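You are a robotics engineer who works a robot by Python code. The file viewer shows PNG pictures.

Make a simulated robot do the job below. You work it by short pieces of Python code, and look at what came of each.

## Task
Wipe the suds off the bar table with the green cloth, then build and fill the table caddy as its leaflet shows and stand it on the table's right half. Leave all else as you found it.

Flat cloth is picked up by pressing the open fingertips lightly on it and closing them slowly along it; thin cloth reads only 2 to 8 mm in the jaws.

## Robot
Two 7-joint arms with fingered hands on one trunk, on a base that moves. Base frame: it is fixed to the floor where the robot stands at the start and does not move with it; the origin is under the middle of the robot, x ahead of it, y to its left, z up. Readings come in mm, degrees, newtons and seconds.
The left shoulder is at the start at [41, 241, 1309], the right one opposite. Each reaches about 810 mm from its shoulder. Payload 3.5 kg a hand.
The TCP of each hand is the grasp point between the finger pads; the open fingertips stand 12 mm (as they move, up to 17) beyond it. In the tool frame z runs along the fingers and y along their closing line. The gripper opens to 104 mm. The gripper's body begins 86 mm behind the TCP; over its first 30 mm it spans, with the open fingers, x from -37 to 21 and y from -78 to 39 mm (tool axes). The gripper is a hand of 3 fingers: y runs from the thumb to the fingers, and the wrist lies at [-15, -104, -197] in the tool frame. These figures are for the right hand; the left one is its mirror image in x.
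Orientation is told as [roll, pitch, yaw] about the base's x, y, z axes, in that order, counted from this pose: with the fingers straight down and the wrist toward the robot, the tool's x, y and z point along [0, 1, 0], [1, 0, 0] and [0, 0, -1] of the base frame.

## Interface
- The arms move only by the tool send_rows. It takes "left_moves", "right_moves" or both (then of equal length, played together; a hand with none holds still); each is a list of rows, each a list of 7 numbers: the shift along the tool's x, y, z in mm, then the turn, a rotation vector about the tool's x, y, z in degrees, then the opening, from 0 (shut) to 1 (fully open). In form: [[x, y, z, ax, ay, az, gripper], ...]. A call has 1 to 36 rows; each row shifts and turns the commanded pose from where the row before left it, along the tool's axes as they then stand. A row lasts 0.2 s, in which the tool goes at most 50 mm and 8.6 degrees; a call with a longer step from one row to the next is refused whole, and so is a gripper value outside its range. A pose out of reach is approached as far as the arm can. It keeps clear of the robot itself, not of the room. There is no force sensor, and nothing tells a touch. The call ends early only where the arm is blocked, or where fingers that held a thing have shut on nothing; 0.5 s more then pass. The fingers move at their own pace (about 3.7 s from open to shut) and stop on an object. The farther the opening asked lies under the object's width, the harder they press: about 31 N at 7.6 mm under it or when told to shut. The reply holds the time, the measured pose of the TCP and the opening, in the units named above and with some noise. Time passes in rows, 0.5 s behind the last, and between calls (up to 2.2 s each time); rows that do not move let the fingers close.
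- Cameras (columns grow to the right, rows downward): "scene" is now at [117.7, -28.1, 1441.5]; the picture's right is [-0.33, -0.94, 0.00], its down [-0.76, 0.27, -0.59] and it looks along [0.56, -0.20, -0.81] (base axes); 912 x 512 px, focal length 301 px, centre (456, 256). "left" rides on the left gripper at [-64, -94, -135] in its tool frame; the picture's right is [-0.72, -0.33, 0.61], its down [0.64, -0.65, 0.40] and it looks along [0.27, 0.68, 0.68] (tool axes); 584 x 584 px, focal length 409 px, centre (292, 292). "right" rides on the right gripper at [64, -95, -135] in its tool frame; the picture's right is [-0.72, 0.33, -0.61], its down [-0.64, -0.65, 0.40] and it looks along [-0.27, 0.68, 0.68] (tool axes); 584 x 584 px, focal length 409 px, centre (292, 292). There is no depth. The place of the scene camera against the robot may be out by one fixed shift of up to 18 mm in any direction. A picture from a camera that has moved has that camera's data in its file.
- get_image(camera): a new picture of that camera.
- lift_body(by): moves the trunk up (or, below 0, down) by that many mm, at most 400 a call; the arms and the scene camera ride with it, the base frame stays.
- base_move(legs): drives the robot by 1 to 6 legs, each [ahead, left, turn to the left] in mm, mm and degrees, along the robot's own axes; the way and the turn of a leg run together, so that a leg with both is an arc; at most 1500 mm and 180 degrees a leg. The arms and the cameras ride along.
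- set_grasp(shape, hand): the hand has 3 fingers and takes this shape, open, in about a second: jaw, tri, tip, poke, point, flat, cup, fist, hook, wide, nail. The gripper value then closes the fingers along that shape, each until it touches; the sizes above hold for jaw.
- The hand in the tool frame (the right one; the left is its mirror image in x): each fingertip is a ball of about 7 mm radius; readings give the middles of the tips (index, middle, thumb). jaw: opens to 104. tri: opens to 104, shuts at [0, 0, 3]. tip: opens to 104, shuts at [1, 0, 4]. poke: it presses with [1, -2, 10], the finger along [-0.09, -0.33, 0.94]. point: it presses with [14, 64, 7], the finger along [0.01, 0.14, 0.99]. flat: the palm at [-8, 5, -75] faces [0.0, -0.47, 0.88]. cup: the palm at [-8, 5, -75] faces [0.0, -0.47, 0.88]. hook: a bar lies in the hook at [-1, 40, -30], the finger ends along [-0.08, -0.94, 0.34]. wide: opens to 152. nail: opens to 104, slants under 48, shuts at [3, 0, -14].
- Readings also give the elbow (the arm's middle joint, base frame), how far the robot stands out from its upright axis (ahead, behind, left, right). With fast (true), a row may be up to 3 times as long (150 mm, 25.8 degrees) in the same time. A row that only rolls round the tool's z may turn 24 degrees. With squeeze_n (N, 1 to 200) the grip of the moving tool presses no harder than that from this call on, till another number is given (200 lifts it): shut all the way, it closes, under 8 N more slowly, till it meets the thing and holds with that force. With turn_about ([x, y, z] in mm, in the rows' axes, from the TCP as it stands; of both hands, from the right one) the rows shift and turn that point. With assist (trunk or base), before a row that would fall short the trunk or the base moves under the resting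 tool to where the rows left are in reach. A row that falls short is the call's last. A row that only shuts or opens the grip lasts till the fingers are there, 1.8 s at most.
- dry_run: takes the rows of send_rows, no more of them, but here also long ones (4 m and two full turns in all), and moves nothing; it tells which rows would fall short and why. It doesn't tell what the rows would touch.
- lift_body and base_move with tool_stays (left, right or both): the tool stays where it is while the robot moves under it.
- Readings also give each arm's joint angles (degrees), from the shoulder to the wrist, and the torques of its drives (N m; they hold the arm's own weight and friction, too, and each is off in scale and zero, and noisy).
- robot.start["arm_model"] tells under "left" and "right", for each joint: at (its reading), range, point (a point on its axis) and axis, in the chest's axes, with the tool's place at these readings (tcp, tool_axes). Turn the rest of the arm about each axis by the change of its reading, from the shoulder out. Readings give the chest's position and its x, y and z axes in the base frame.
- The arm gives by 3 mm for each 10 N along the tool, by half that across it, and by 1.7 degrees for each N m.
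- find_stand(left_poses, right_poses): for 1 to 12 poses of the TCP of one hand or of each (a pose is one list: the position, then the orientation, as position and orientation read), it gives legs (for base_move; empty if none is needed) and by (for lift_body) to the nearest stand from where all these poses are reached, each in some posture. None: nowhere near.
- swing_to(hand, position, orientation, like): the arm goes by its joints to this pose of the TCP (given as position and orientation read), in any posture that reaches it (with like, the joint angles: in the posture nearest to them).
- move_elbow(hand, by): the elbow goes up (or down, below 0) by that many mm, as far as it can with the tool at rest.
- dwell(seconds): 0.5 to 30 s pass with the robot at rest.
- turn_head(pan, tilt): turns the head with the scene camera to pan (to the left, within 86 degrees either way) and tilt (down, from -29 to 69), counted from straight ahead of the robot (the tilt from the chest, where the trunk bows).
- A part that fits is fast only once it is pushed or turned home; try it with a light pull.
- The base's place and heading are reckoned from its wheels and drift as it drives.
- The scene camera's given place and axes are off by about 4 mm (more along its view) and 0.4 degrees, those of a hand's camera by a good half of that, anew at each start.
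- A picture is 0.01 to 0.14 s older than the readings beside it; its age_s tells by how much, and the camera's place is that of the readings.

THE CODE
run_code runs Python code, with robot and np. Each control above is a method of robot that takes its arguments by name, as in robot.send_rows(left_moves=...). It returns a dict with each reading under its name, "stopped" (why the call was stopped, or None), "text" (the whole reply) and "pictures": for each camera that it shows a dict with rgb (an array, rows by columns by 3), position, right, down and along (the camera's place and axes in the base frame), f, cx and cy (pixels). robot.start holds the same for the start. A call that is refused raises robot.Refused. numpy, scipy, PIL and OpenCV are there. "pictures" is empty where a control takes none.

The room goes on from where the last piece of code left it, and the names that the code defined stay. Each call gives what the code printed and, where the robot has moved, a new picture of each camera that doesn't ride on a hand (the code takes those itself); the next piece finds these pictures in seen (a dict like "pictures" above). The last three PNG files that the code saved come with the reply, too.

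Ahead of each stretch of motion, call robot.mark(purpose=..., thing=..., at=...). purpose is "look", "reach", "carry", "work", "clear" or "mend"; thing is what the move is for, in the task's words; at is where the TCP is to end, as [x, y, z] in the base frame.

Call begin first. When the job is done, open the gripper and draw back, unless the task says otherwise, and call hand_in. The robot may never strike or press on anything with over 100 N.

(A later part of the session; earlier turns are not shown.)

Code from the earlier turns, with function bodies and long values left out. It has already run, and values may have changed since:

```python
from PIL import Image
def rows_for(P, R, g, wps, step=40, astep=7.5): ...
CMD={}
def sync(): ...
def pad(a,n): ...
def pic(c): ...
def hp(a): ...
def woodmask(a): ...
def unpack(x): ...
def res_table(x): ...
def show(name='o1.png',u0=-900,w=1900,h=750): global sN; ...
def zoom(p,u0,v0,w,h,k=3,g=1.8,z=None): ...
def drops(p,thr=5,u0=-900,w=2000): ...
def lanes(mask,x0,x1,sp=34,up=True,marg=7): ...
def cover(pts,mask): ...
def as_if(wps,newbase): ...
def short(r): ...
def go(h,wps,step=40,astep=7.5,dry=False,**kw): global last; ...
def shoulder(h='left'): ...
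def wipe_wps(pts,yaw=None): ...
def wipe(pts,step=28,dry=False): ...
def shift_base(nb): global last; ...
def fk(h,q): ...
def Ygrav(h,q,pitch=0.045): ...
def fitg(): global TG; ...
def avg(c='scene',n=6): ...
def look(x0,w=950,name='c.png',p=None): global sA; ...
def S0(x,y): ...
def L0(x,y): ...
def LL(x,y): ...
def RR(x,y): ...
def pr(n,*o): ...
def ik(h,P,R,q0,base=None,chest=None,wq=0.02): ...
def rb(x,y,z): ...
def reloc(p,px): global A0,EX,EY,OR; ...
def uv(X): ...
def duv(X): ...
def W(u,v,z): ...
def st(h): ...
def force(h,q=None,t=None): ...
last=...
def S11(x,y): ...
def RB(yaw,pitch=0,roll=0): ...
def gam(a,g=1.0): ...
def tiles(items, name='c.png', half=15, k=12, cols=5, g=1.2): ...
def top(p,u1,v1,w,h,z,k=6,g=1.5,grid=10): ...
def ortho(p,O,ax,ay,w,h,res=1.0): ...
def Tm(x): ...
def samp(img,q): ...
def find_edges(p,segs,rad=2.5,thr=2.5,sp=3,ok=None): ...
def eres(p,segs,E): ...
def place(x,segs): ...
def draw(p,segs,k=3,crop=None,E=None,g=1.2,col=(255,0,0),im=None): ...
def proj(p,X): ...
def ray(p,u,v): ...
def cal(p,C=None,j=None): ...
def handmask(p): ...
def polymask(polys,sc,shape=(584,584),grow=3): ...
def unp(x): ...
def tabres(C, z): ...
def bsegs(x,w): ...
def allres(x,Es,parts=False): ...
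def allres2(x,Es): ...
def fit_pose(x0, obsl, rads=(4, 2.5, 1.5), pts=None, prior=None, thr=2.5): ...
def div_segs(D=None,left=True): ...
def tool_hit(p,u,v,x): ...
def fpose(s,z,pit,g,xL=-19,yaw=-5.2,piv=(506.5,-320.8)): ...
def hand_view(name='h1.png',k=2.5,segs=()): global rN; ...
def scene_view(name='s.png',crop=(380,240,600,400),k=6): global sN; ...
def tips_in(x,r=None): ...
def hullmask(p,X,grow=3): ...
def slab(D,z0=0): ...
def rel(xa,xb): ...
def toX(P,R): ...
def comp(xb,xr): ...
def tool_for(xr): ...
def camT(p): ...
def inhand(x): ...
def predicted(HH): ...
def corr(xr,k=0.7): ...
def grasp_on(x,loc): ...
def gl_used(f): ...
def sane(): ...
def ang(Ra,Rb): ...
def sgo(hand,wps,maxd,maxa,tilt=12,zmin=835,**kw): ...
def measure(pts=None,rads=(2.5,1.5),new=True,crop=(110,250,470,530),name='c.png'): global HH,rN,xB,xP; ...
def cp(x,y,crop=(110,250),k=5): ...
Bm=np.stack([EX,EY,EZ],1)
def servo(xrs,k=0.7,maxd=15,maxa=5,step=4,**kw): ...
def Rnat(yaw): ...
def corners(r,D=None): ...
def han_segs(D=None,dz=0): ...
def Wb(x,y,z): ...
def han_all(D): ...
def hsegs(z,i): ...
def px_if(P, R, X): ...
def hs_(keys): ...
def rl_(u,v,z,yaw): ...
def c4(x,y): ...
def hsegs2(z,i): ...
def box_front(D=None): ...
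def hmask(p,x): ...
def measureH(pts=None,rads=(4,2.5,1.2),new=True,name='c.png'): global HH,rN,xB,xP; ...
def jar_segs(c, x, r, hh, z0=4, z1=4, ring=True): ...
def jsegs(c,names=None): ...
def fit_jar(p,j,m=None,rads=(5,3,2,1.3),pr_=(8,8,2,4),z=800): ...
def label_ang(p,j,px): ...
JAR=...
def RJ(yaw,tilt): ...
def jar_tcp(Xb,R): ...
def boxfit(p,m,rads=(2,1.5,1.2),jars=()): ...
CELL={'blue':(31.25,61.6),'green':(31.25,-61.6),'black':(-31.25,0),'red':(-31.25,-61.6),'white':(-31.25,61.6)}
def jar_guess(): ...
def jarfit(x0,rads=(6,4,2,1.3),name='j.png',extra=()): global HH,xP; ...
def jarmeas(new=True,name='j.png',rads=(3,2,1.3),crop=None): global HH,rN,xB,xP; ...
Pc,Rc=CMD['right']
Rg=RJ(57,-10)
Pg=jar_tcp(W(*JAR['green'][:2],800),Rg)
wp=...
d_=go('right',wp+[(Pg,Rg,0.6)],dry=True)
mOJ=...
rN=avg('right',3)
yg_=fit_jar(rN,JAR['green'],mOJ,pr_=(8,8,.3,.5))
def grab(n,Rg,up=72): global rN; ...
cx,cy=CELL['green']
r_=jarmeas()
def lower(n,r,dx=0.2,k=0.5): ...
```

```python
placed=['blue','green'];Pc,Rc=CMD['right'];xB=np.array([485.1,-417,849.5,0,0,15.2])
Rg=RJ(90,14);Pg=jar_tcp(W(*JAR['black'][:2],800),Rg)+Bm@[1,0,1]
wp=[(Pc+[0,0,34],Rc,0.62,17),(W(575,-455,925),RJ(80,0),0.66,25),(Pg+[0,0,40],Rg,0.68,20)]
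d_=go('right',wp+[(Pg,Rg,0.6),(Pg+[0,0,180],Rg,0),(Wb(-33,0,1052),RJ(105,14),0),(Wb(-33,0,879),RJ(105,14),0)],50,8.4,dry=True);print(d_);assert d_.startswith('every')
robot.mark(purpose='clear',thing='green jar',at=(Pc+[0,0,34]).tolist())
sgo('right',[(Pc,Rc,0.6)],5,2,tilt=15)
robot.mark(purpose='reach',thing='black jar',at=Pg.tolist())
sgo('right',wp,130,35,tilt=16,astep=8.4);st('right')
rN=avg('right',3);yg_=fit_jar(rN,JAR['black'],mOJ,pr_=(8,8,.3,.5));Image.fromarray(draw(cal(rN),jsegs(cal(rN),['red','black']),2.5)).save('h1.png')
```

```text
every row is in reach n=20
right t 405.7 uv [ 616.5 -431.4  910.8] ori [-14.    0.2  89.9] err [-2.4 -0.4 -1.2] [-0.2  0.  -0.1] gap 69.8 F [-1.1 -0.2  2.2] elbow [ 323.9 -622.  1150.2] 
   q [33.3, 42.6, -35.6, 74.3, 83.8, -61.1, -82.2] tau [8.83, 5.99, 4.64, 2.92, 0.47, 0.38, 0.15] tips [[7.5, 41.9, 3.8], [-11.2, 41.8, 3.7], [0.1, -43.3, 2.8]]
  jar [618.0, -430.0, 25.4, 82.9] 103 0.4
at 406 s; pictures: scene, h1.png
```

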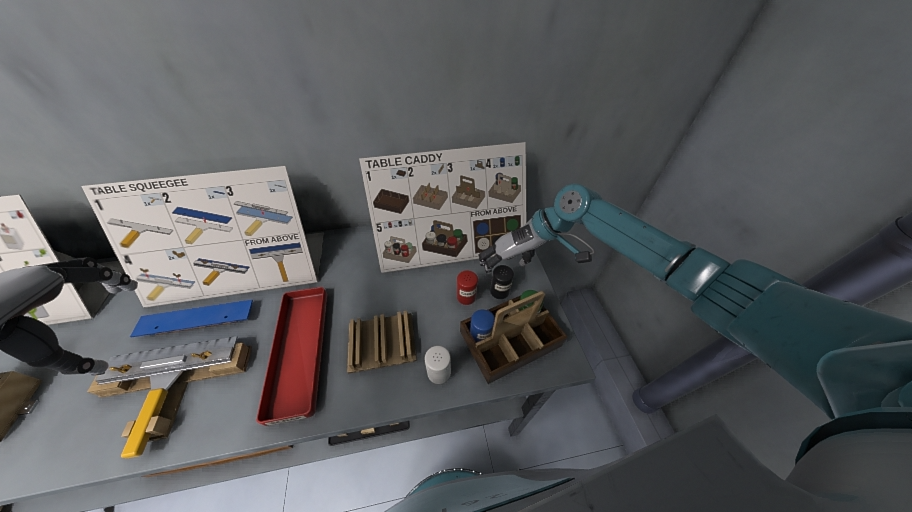

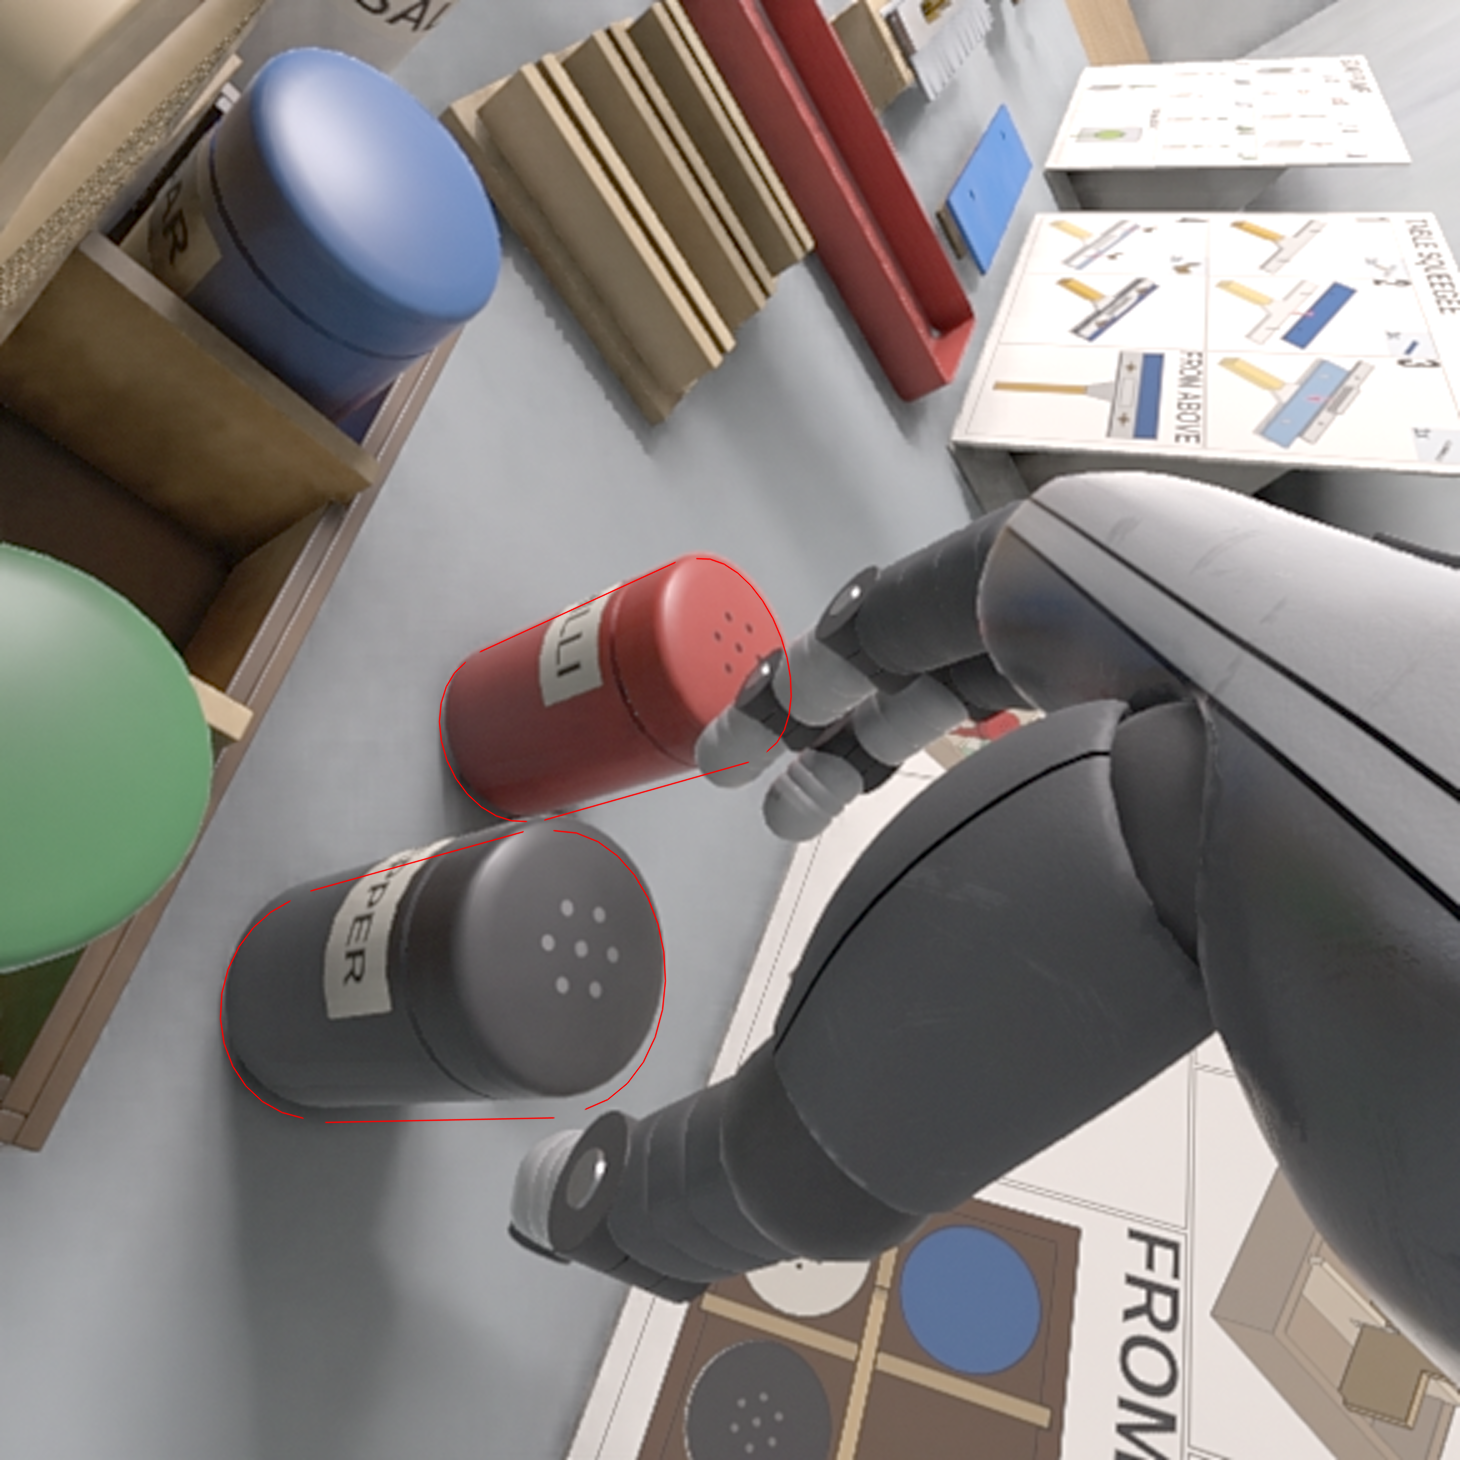

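```python
JAR['black'][:2]=[618.5,-430.3]
grab('black',Rg,up=90)
cx,cy=CELL['black']
servo([[105,-42,105,0,0,-12,26],[60,-24,137,0,0,-7,28],[-22,0,139,0,0,0,30],[-42,0,130,0,0,0,22],[-43,0,105,0,0,0,25],[-38,0,40,0,0,0,24],[cx-1.5,cy,19,0,0,0,10]],k=0.3,maxd=210,maxa=20,tilt=18)
r_=jarmeas()
```

```text
gap 43.4
right t 410.0 uv [ 615.5 -431.7  961.9] ori [-14.    0.3  90.2] err [-1.9 -1.9 -0.1] [-0.3 -0.   0.2] gap 43.3 F [-0.4 -0.6  0.8] elbow [ 323.3 -637.6 1170.1] 
   q [35.4, 46.9, -35.4, 82.7, 84.2, -64.4, -74.8] tau [9.84, 5.26, 5.3, 2.46, 0.65, 0.32, 0.06] tips [[6.1, 27.5, 3.8], [-11.3, 28.2, 3.3], [-0.9, -30.5, 2.3]]
jar [620.2, -428.3, 888.7, -0.5, 0.0, 0.0] change [2.6, 3.9, -2.2, -0.5, 0.0, 0.0] 78 0.24 rel [127.4, -46.4, 39.2, -0.5, 0.0, -15.2]
right t 414.1 uv [ 449.9 -428.4  940.9] ori [-13.8  -0.3 105.4] err [-1.   0.7 -0.9] [-0.2  0.2  0.1] gap 42.1 F [-0.9  0.  -0.2] elbow [ 238.9 -712.8 1209. ] 
   q [10.0, 65.6, -33.8, 113.4, 90.1, -52.3, -79.3] tau [5.28, 8.34, 5.11, 2.79, 0.5, 0.45, 0.13] tips [[6.1, 27.5, 3.8], [-11.3, 28.2, 3.3], [-0.9, -30.5, 2.3]]
fit [485.97, -417.18, 849.54, 0.05, -0.11, 15.14] n [120] med 0.11 sd [0.08, 0.09, 0.28, 0.15, 0.16, 0.06]
jar change [-0.4, -0.7, 1.4, 1.0, -1.0, -0.0] 80 0.36 box change [0.9, -0.2, 0.0, 0.1, -0.1, -0.1] rel [-33.4, -0.7, 19.2, 1.0, -0.8, -0.0]
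at 414 s; pictures: scene, j0.png, j.png
```

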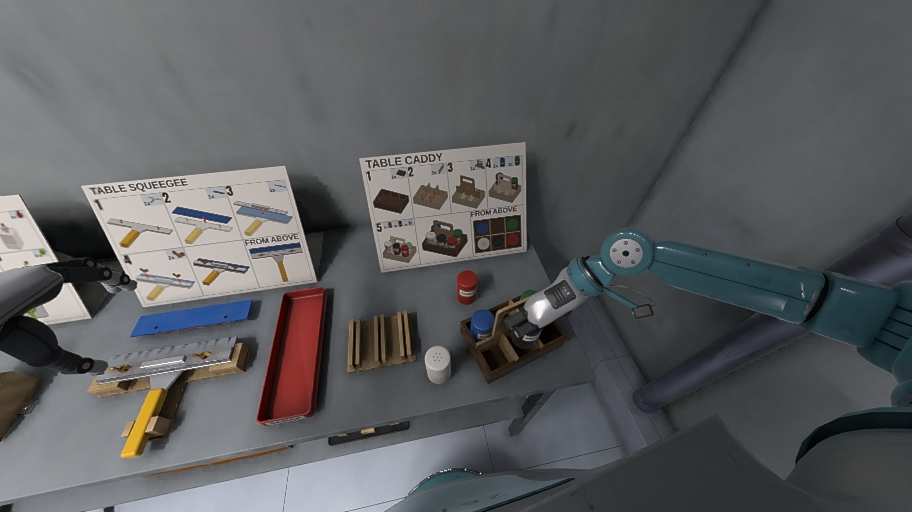

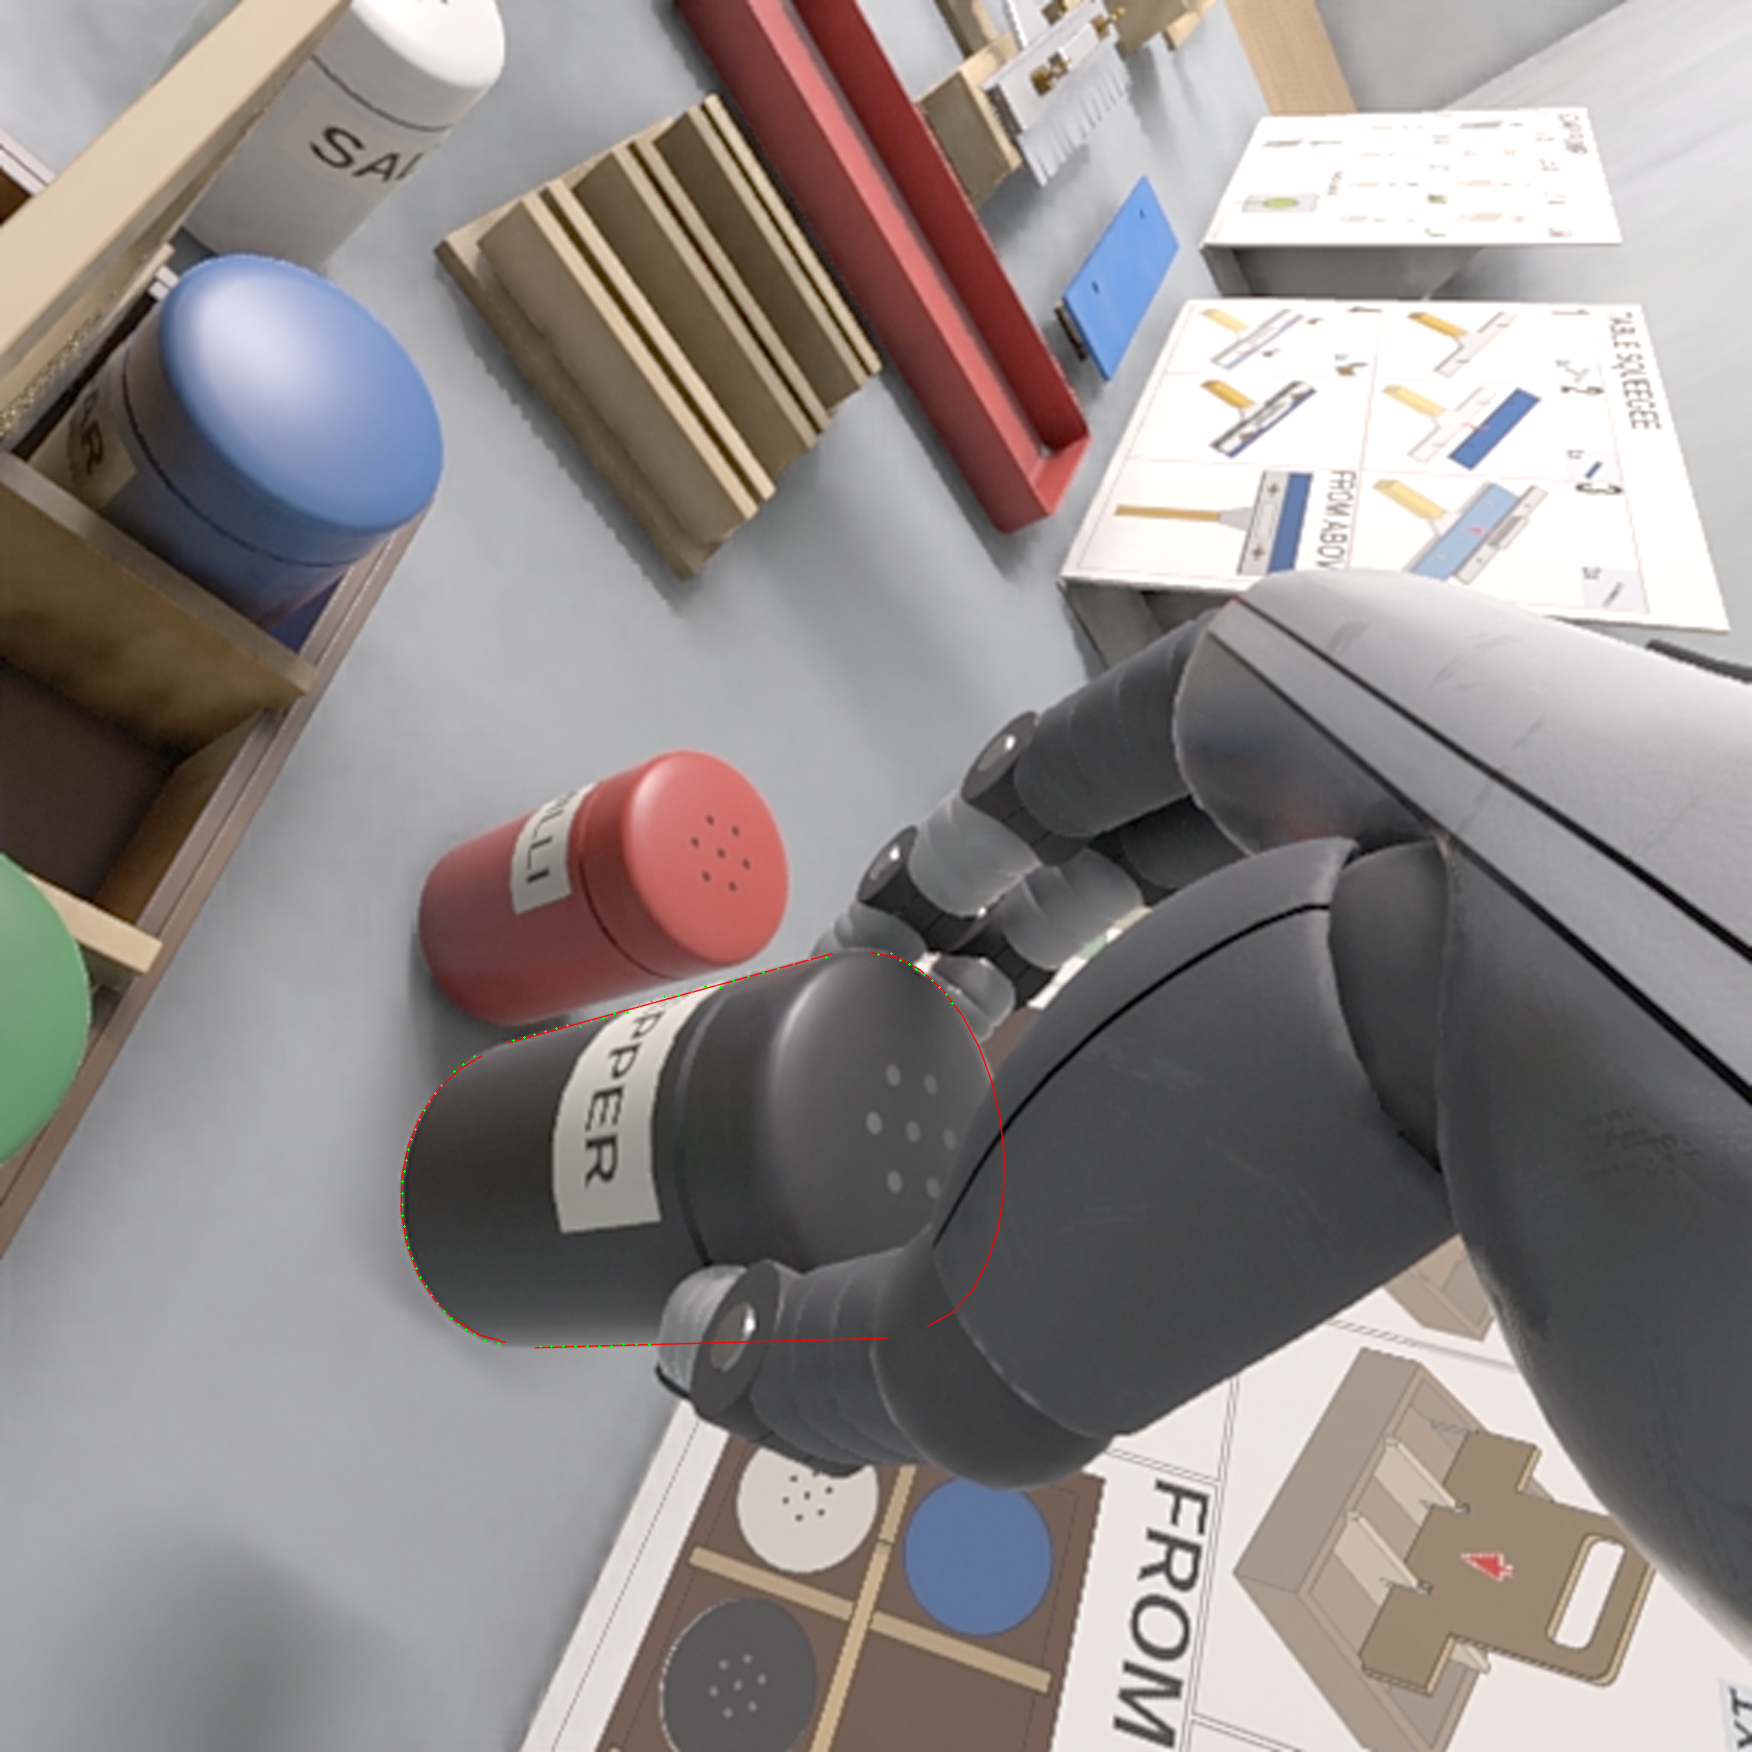

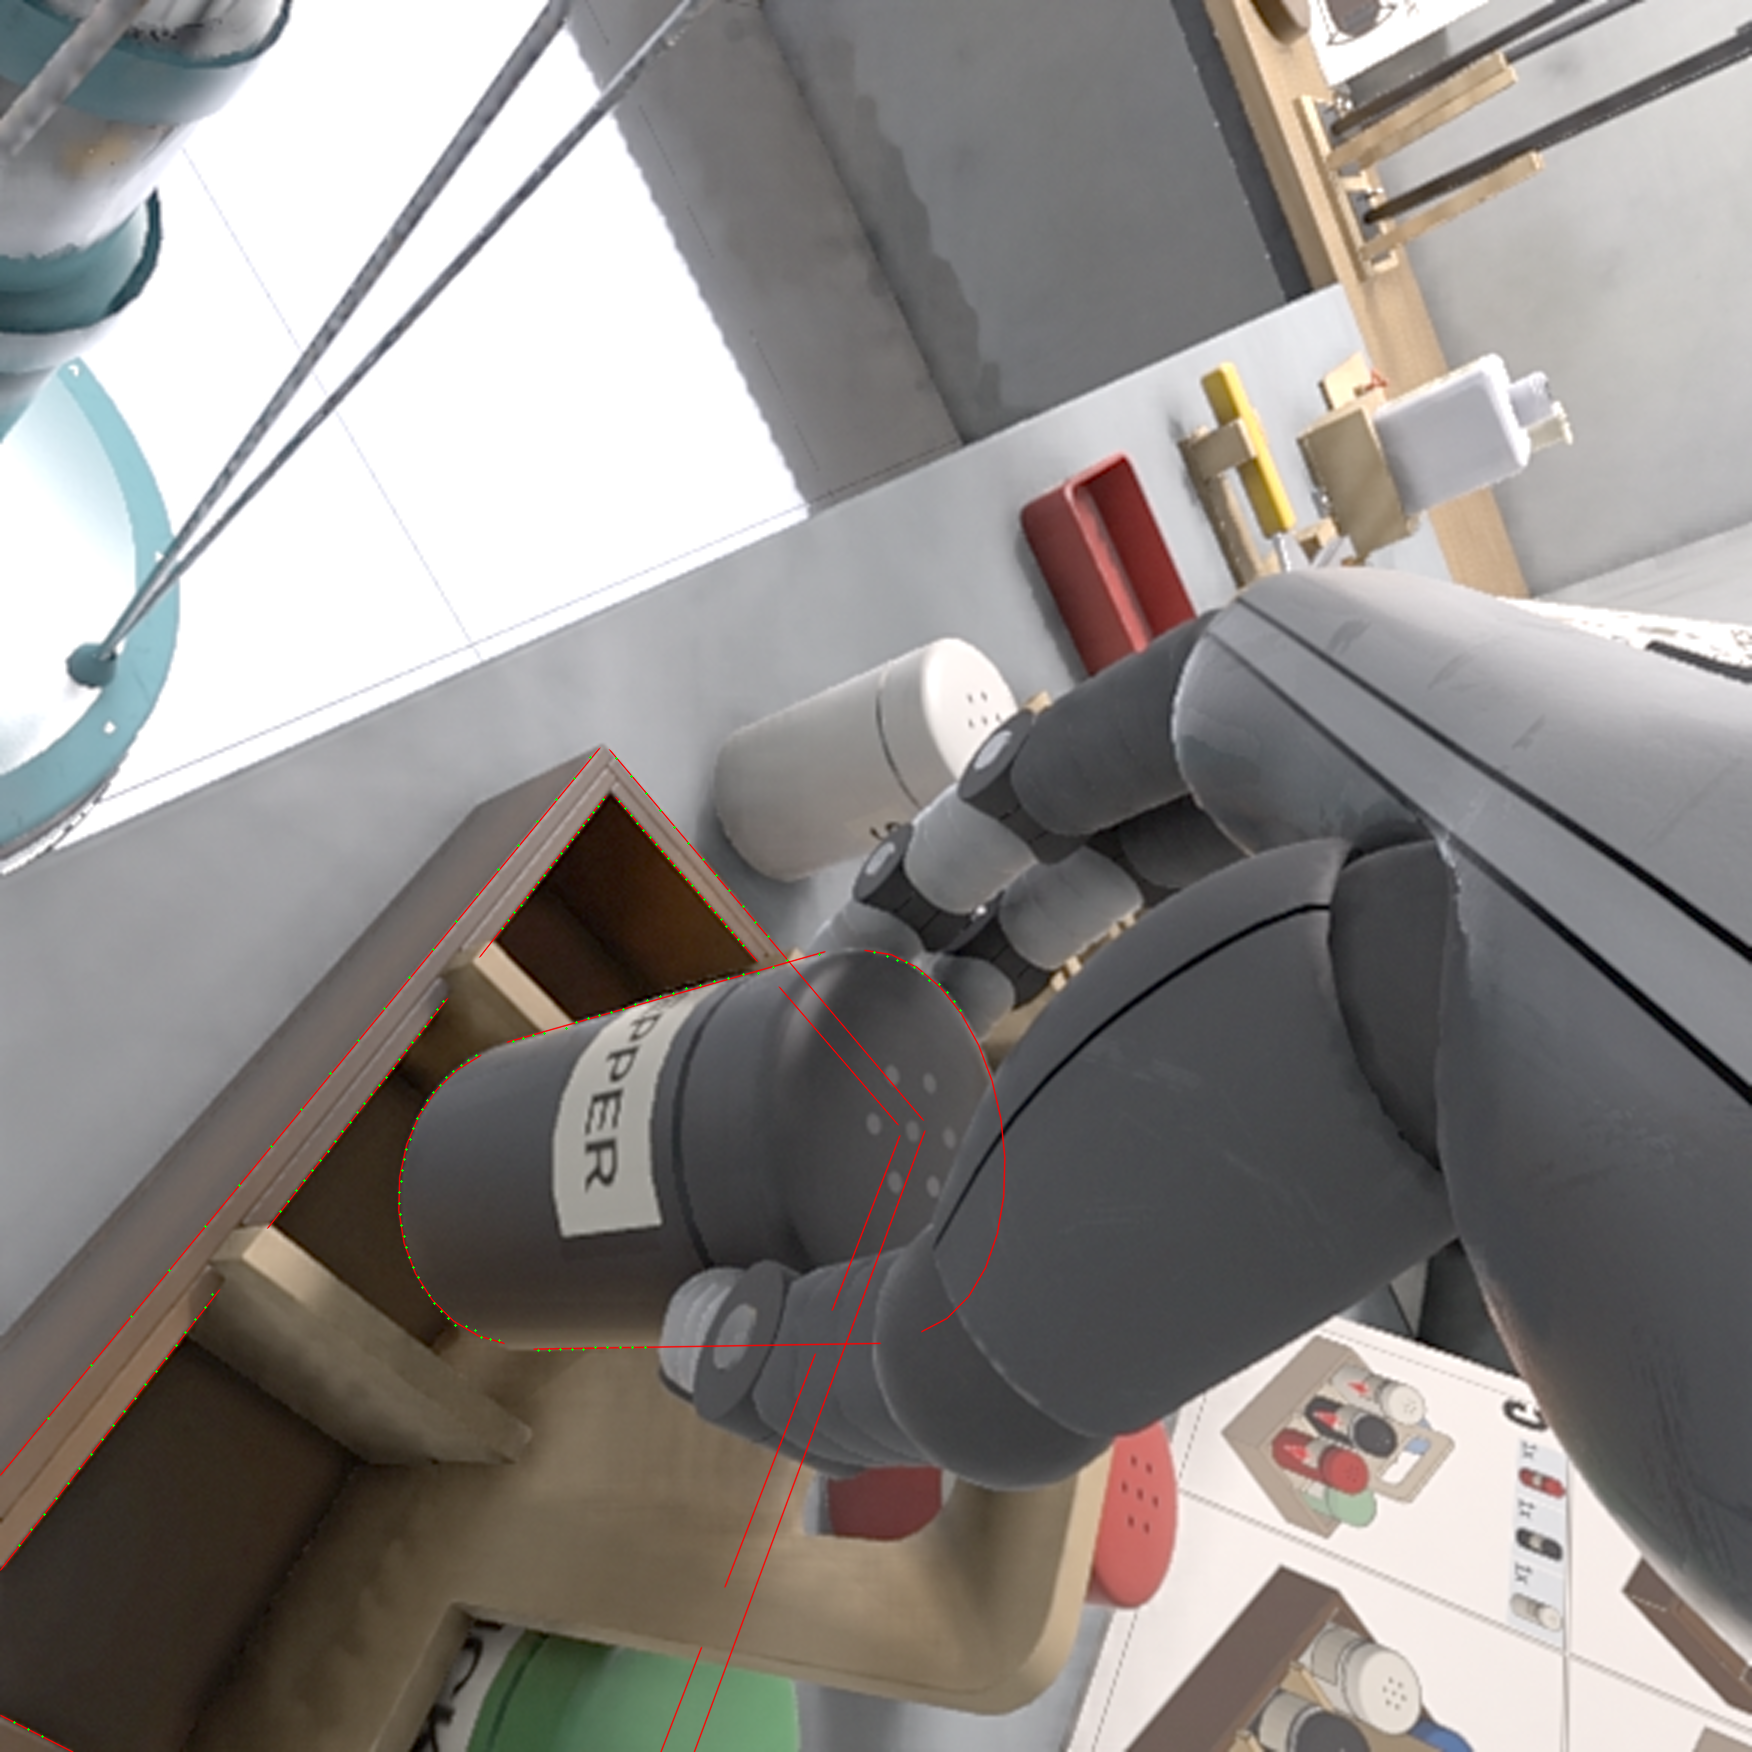

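```python
lower('black',r_);hand_view('h1.png',2)
Pc,Rc=CMD['right']
def dry(seq,h='right'):
    rows,_,_,_=rows_for(*CMD[h],0.5,[(P,R,0.5) for P,R in seq],400,60);return robot.dry_run(**{h+'_moves':rows})['text'].split('\n')[0]+' n=%d'%len(rows)
Jr=W(*JAR['red'][:2],871);Jw=W(*JAR['white'][:2],871);U=np.array([0,0,1.])
A_=[(Pc+110*U,Rc),(Jr+110*U,RJ(-48,-8)),(Jr,RJ(-48,-8)),(Jr+185*U,RJ(-48,-8)),(Wb(-31,-62,1058),RJ(-33,-8)),(Wb(-31,-62,879),RJ(-33,-8))]
print('A',dry(A_))
print('A+white',dry(A_+[(Wb(-31,-62,920),RJ(-33,-8)),(Jw+50*U,RJ(-127,10)),(Jw,RJ(-127,10))]))
B_=[(Pc+110*U,Rc),(Jr+110*U,RJ(145,16)),(Jr,RJ(145,16)),(Jr+185*U,RJ(145,16)),(Wb(-31,-62,1058),RJ(160,16)),(Wb(-31,-62,879),RJ(160,16))]
print('B',dry(B_))
print('B+white',dry(B_+[(Wb(-31,-62,990),RJ(160,16)),(Jw+50*U,RJ(200,10)),(Jw,RJ(200,10))]))
```

```text
df 1.3000688719192874
right t 417.1 uv [ 452.2 -428.4  880. ] ori [-13.7   0.1 105.3] err [-0.9 -1.8 -0.3] [ 0.1 -0.2 -0. ] gap 42.5 F [-0.6 -0.5 -0. ] elbow [ 236.8 -691.5 1169.6] 
   q [9.4, 58.4, -37.2, 103.4, 87.4, -50.6, -86.5] tau [5.75, 7.12, 4.74, 2.84, 0.64, 0.3, 0.09] tips [[6.1, 27.5, 3.8], [-11.3, 28.2, 3.3], [-0.1, -30.2, 3.2]]
A right hand would fall short: row 7 (row 7: joint 4 at its end (1 is at the shoulder); short by 12.0 mm and 1.0 degrees; another posture of the arm reaches the last pose; with assist the robot looks for a place from which the rows are in reach) n=8
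A+white right hand would fall short: row 7, 11, 12 (row 7: joint 4 at its end (1 is at the shoulder); short by 12.0 mm and 1.0 degrees; another posture of the arm reaches the last pose; with assist the robot looks for a place from which the rows are in reach) n=12
B right hand would fall short: row 3 (row 3: the arm is stretched; short by 25.0 mm and 0.0 degrees; another posture of the arm reaches the last pose; with assist the robot looks for a place from which the rows are in reach) n=6
B+white right hand would fall short: row 3 (row 3: the arm is stretched; short by 25.0 mm and 0.0 degrees; another posture of the arm reaches the last pose; with assist the robot looks for a place from which the rows are in reach) n=9
at 417 s; pictures: scene, h1.png
```

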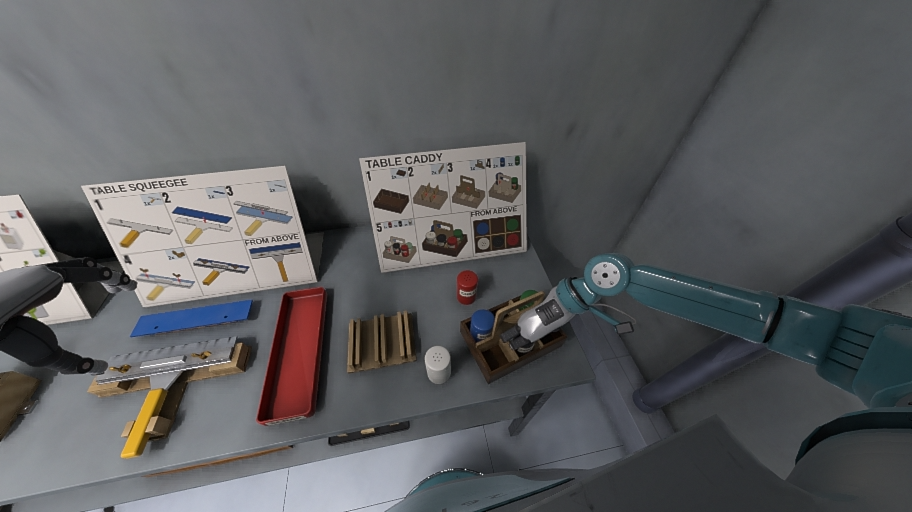

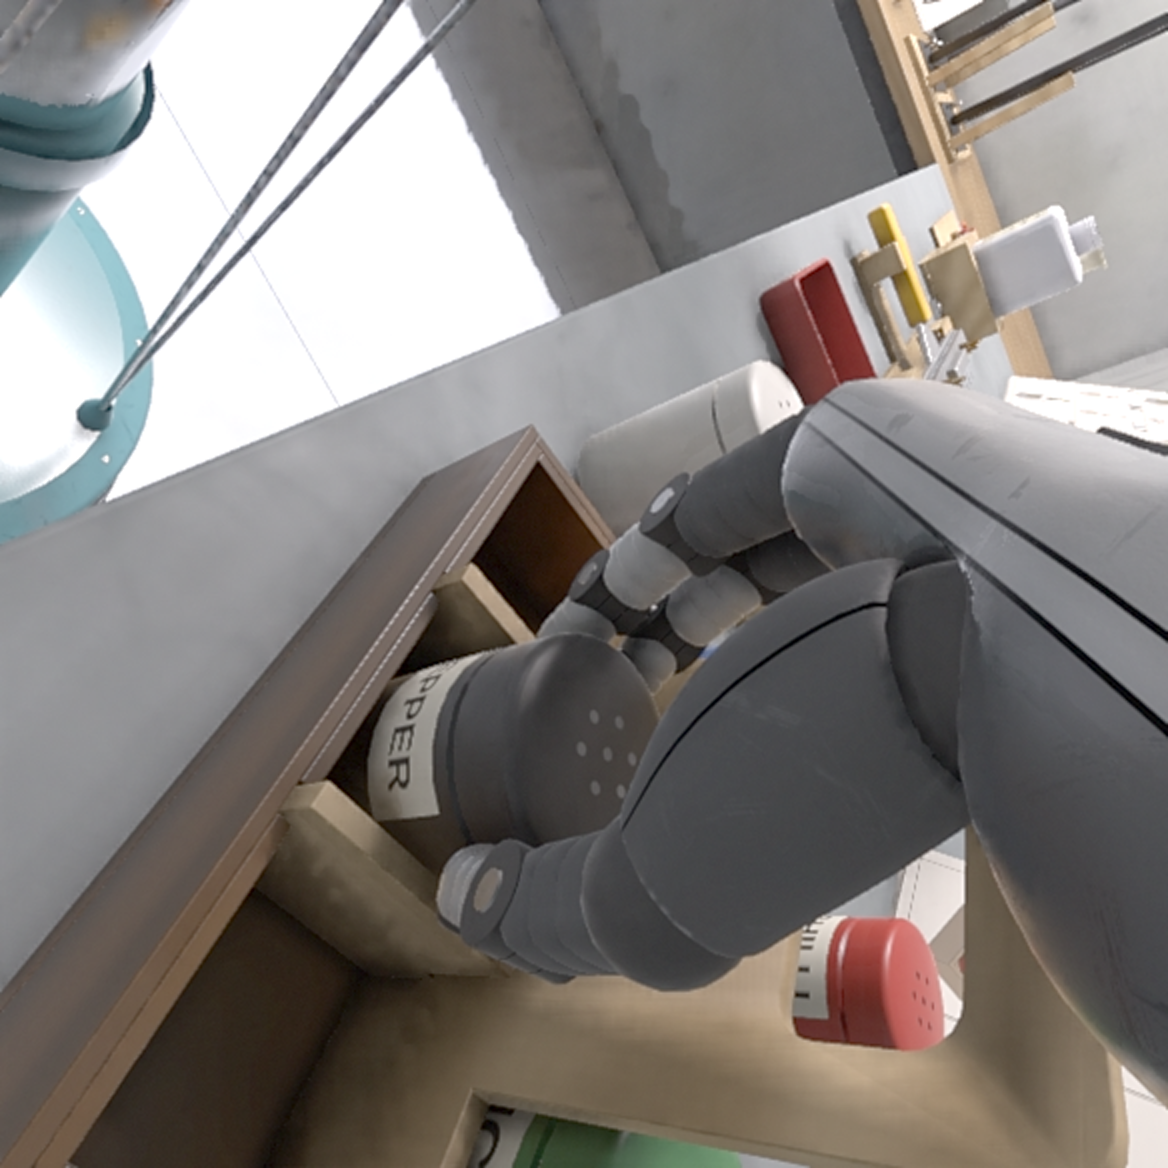

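```python
for yw in (132,124,116):
    B_=[(Pc+110*U,Rc),(Jr+110*U,RJ(yw,14)),(Jr,RJ(yw,14)),(Jr+110*U,RJ(yw,14)),(Wb(10,-95,992),RJ(150,14)),(Wb(-31,-62,879),RJ(156,14))]
    print(yw,dry(B_),ik('right',Jr,RJ(yw,14),[33,42,-35,74,84,-61,-82])[:2])
for yw in (235,220,210):
    print('white',yw,dry(B_+[(Wb(-31,-62,990),RJ(156,14)),(Jw+110*U,RJ(yw-20,10)),(Jw,RJ(yw,10)),(Jw+80*U,RJ(yw-30,10)),(Wb(-60,120,960),RJ(100,10)),(Wb(-31,62,940),RJ(68,10)),(Wb(-31,62,879),RJ(68,10))]))
```

```text
132 every row is in reach n=6 (array([  56.9,   16.5,  -52.7,   24.5,   92.1,  -80.5, -134.3]), np.float64(0.027865337979282093))
124 every row is in reach n=6 (array([  52. ,   22.5,  -52.2,   38.7,   93. ,  -74.7, -121.7]), np.float64(0.005499395123148021))
116 every row is in reach n=6 (array([  47.9,   26. ,  -50. ,   48. ,   91.2,  -69.4, -111.2]), np.float64(0.0026254349617602056))
white 235 every row is in reach n=14
white 220 every row is in reach n=14
white 210 every row is in reach n=14
at 417 s; pictures: scene
```

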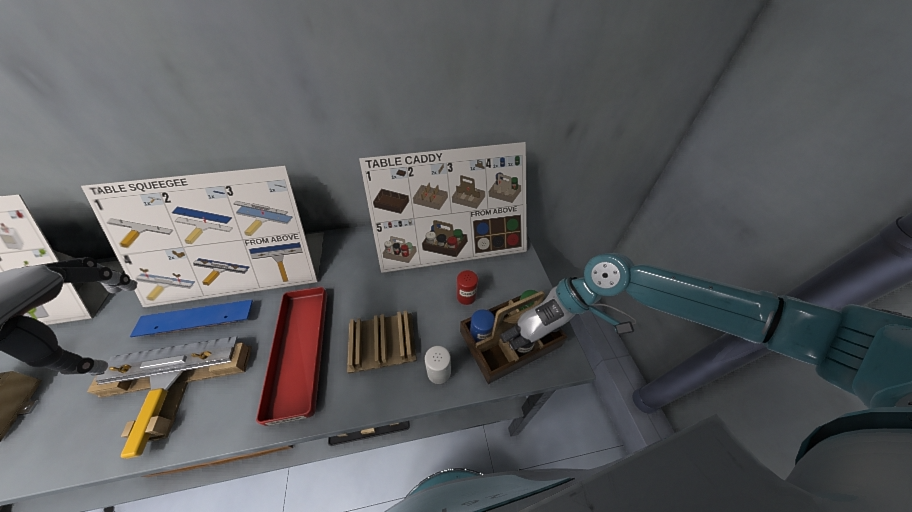

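```python
placed=['blue','green','black'];xB=np.array([485.4,-417,849.5,0,0,15.2])
Rg=RJ(128,14);Pg=jar_tcp(W(*JAR['red'][:2],800),Rg)+Bm@[1,0,1]
wp=[(Pc+[0,0,30],Rc,0.62,16),(Wb(-38,3,975),Rc,0.64,34),(Wb(-25,8,998),RJ(108,14),0.66,28),(Wb(60,25,996),RJ(118,14),0.68,43),(Wb(130,37,950),RJ(126,14),0.68,42),(Pg+[0,0,40],Rg,0.68,22)]
d_=go('right',wp+[(Pg,Rg,0.6)],dry=True);print(d_);assert d_.startswith('every')
robot.mark(purpose='clear',thing='black jar',at=(Pc+[0,0,30]).tolist())
sgo('right',[(Pc-[0,0,1],Rc,0),(Pc-[0,0,1],Rc,0.6)],5,2,tilt=16)
robot.mark(purpose='reach',thing='red jar',at=Pg.tolist())
sgo('right',wp,230,35,tilt=16,astep=8.4);st('right')
rN=avg('right',3);yg_=fit_jar(rN,JAR['red'],mOJ,pr_=(8,8,.3,.5));Image.fromarray(draw(cal(rN),jsegs(cal(rN),['red','white']),2.5)).save('h1.png')
```

```text
every row is in reach n=14
right t 421.6 uv [ 616.4 -346.4  912.7] ori [-14.2   0.  128.3] err [-1.2 -3.9  0.7] [ 0.1 -0.2  0.3] gap 72.1 F [-0.6 -1.2  2.5] elbow [ 390.4 -531.1 1168.7] 
   q [51.0, 25.2, -45.2, 48.8, 87.2, -82.6, -117.3] tau [12.64, 1.42, 2.96, 2.55, 0.55, 0.0, 0.04] tips [[6.5, 42.0, 4.0], [-10.4, 42.5, 3.9], [0.1, -42.7, 2.6]]
  jar [617.6, -341.4, 24.5, 86.2] 116 0.18
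at 422 s; pictures: scene, h1.png
```

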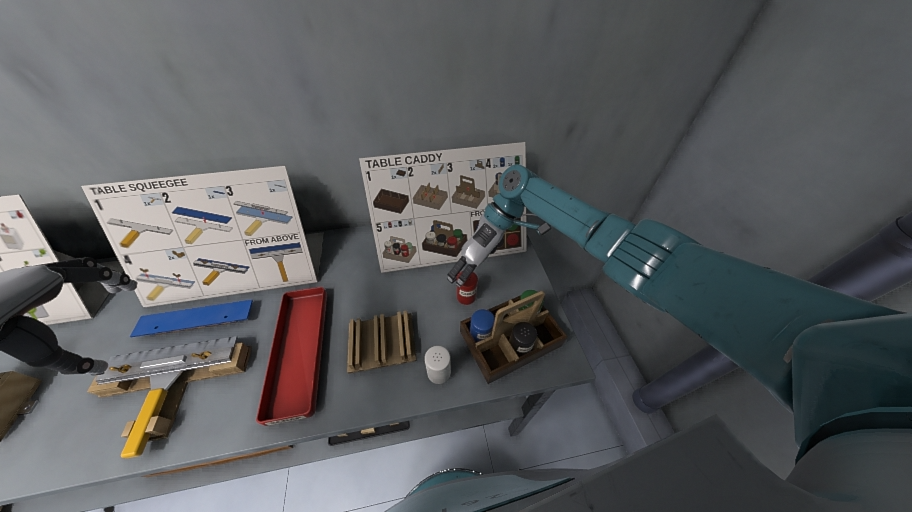

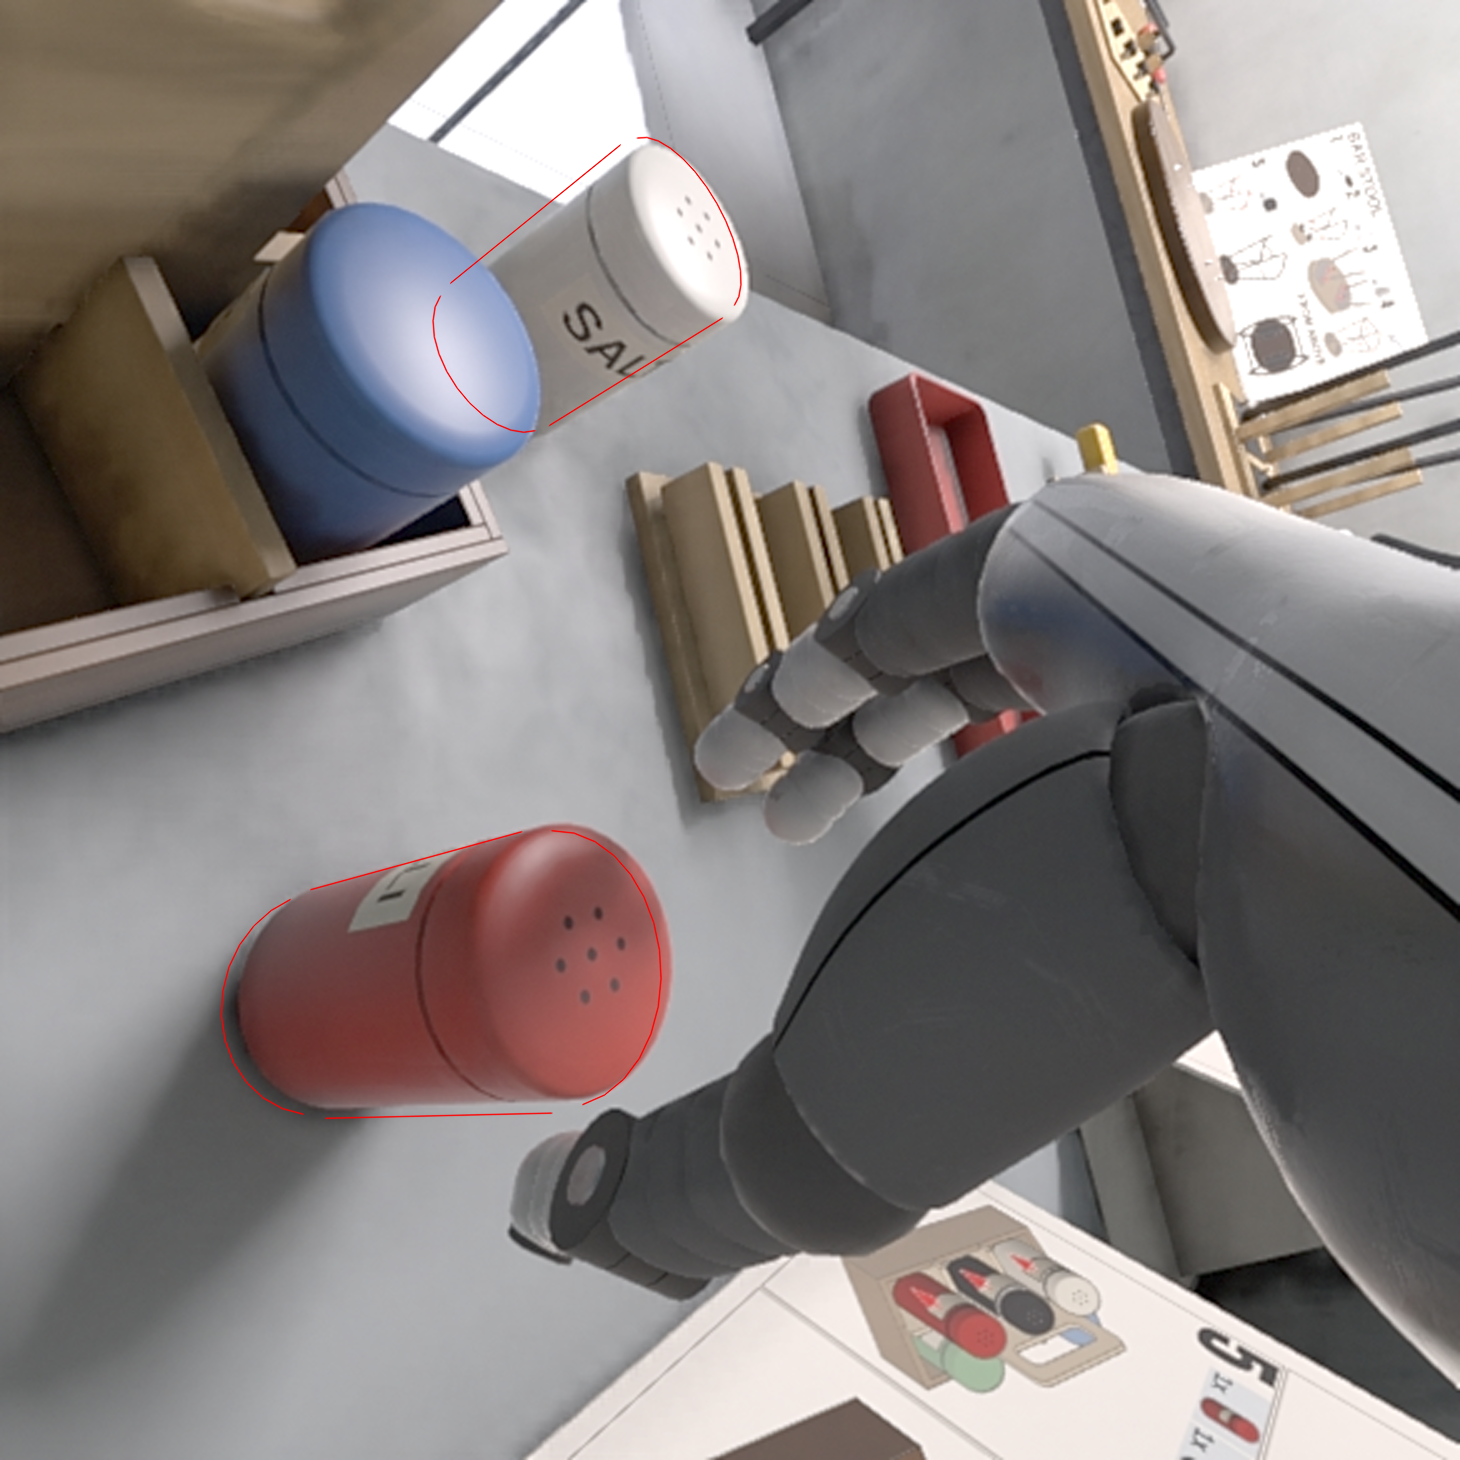

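```python
JAR['red'][:2]=[618.3,-341]
grab('red',Rg,up=90)
cx,cy=CELL['red']
servo([[125,0,68,0,0,-10,26],[70,-75,72,0,0,0,32],[10,-98,72,0,0,8,32],[-28,-90,71,0,0,12,20],[-37,-70,54,0,0,13,15],[cx-2,cy-2,19,0,0,13,12]],k=0.3,maxd=250,maxa=32,tilt=18)
r_=jarmeas()
```

```text
gap 44.4
right t 425.6 uv [ 618.7 -341.6  962. ] ori [-14.2   0.1 128.2] err [1.4 0.3 0. ] [ 0.  -0.2  0.2] gap 43.9 F [ 0.3 -0.7  0.2] elbow [ 395.1 -545.1 1180.4] 
   q [52.8, 28.9, -45.2, 58.4, 88.8, -85.7, -109.3] tau [12.82, 2.09, 4.42, 2.6, 0.82, -0.12, 0.02] tips [[6.2, 28.4, 3.6], [-11.0, 26.8, 4.3], [0.6, -31.0, 2.2]]
jar [620.6, -339.7, 887.8, -1.7, -0.0, 0.0] change [-0.1, 1.0, -3.2, -1.7, -0.0, 0.0] 85 0.19 rel [150.7, 39.1, 38.3, -1.7, -0.0, -15.2]
right t 429.0 uv [ 468.6 -491.8  943.8] ori [-14.9  -1.2 156.2] err [-0.9  0.4  1.2] [-0.2 -0.  -0.1] gap 43.2 F [-0.  -0.6  0.3] elbow [ 297.5 -677.1 1188.1] 
   q [31.6, 56.0, -41.3, 86.1, 99.0, -96.3, -133.9] tau [7.75, 7.44, 4.86, 2.04, 0.65, -0.25, 0.09] tips [[6.2, 28.4, 3.6], [-11.0, 26.8, 4.3], [0.6, -31.0, 2.2]]
fit [483.56, -416.2, 848.91, -0.07, 0.02, 14.99] n [71] med 0.19 sd [0.12, 0.19, 0.38, 0.16, 0.14, 0.12]
jar change [0.2, -0.5, -0.0, -0.8, 0.2, 0.0] 84 0.29 box change [-1.8, 0.8, -0.6, -0.1, 0.0, -0.2] rel [-32.5, -62.2, 20.1, -0.9, 0.3, 13.1]
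at 429 s; pictures: scene, j0.png, j.png
```

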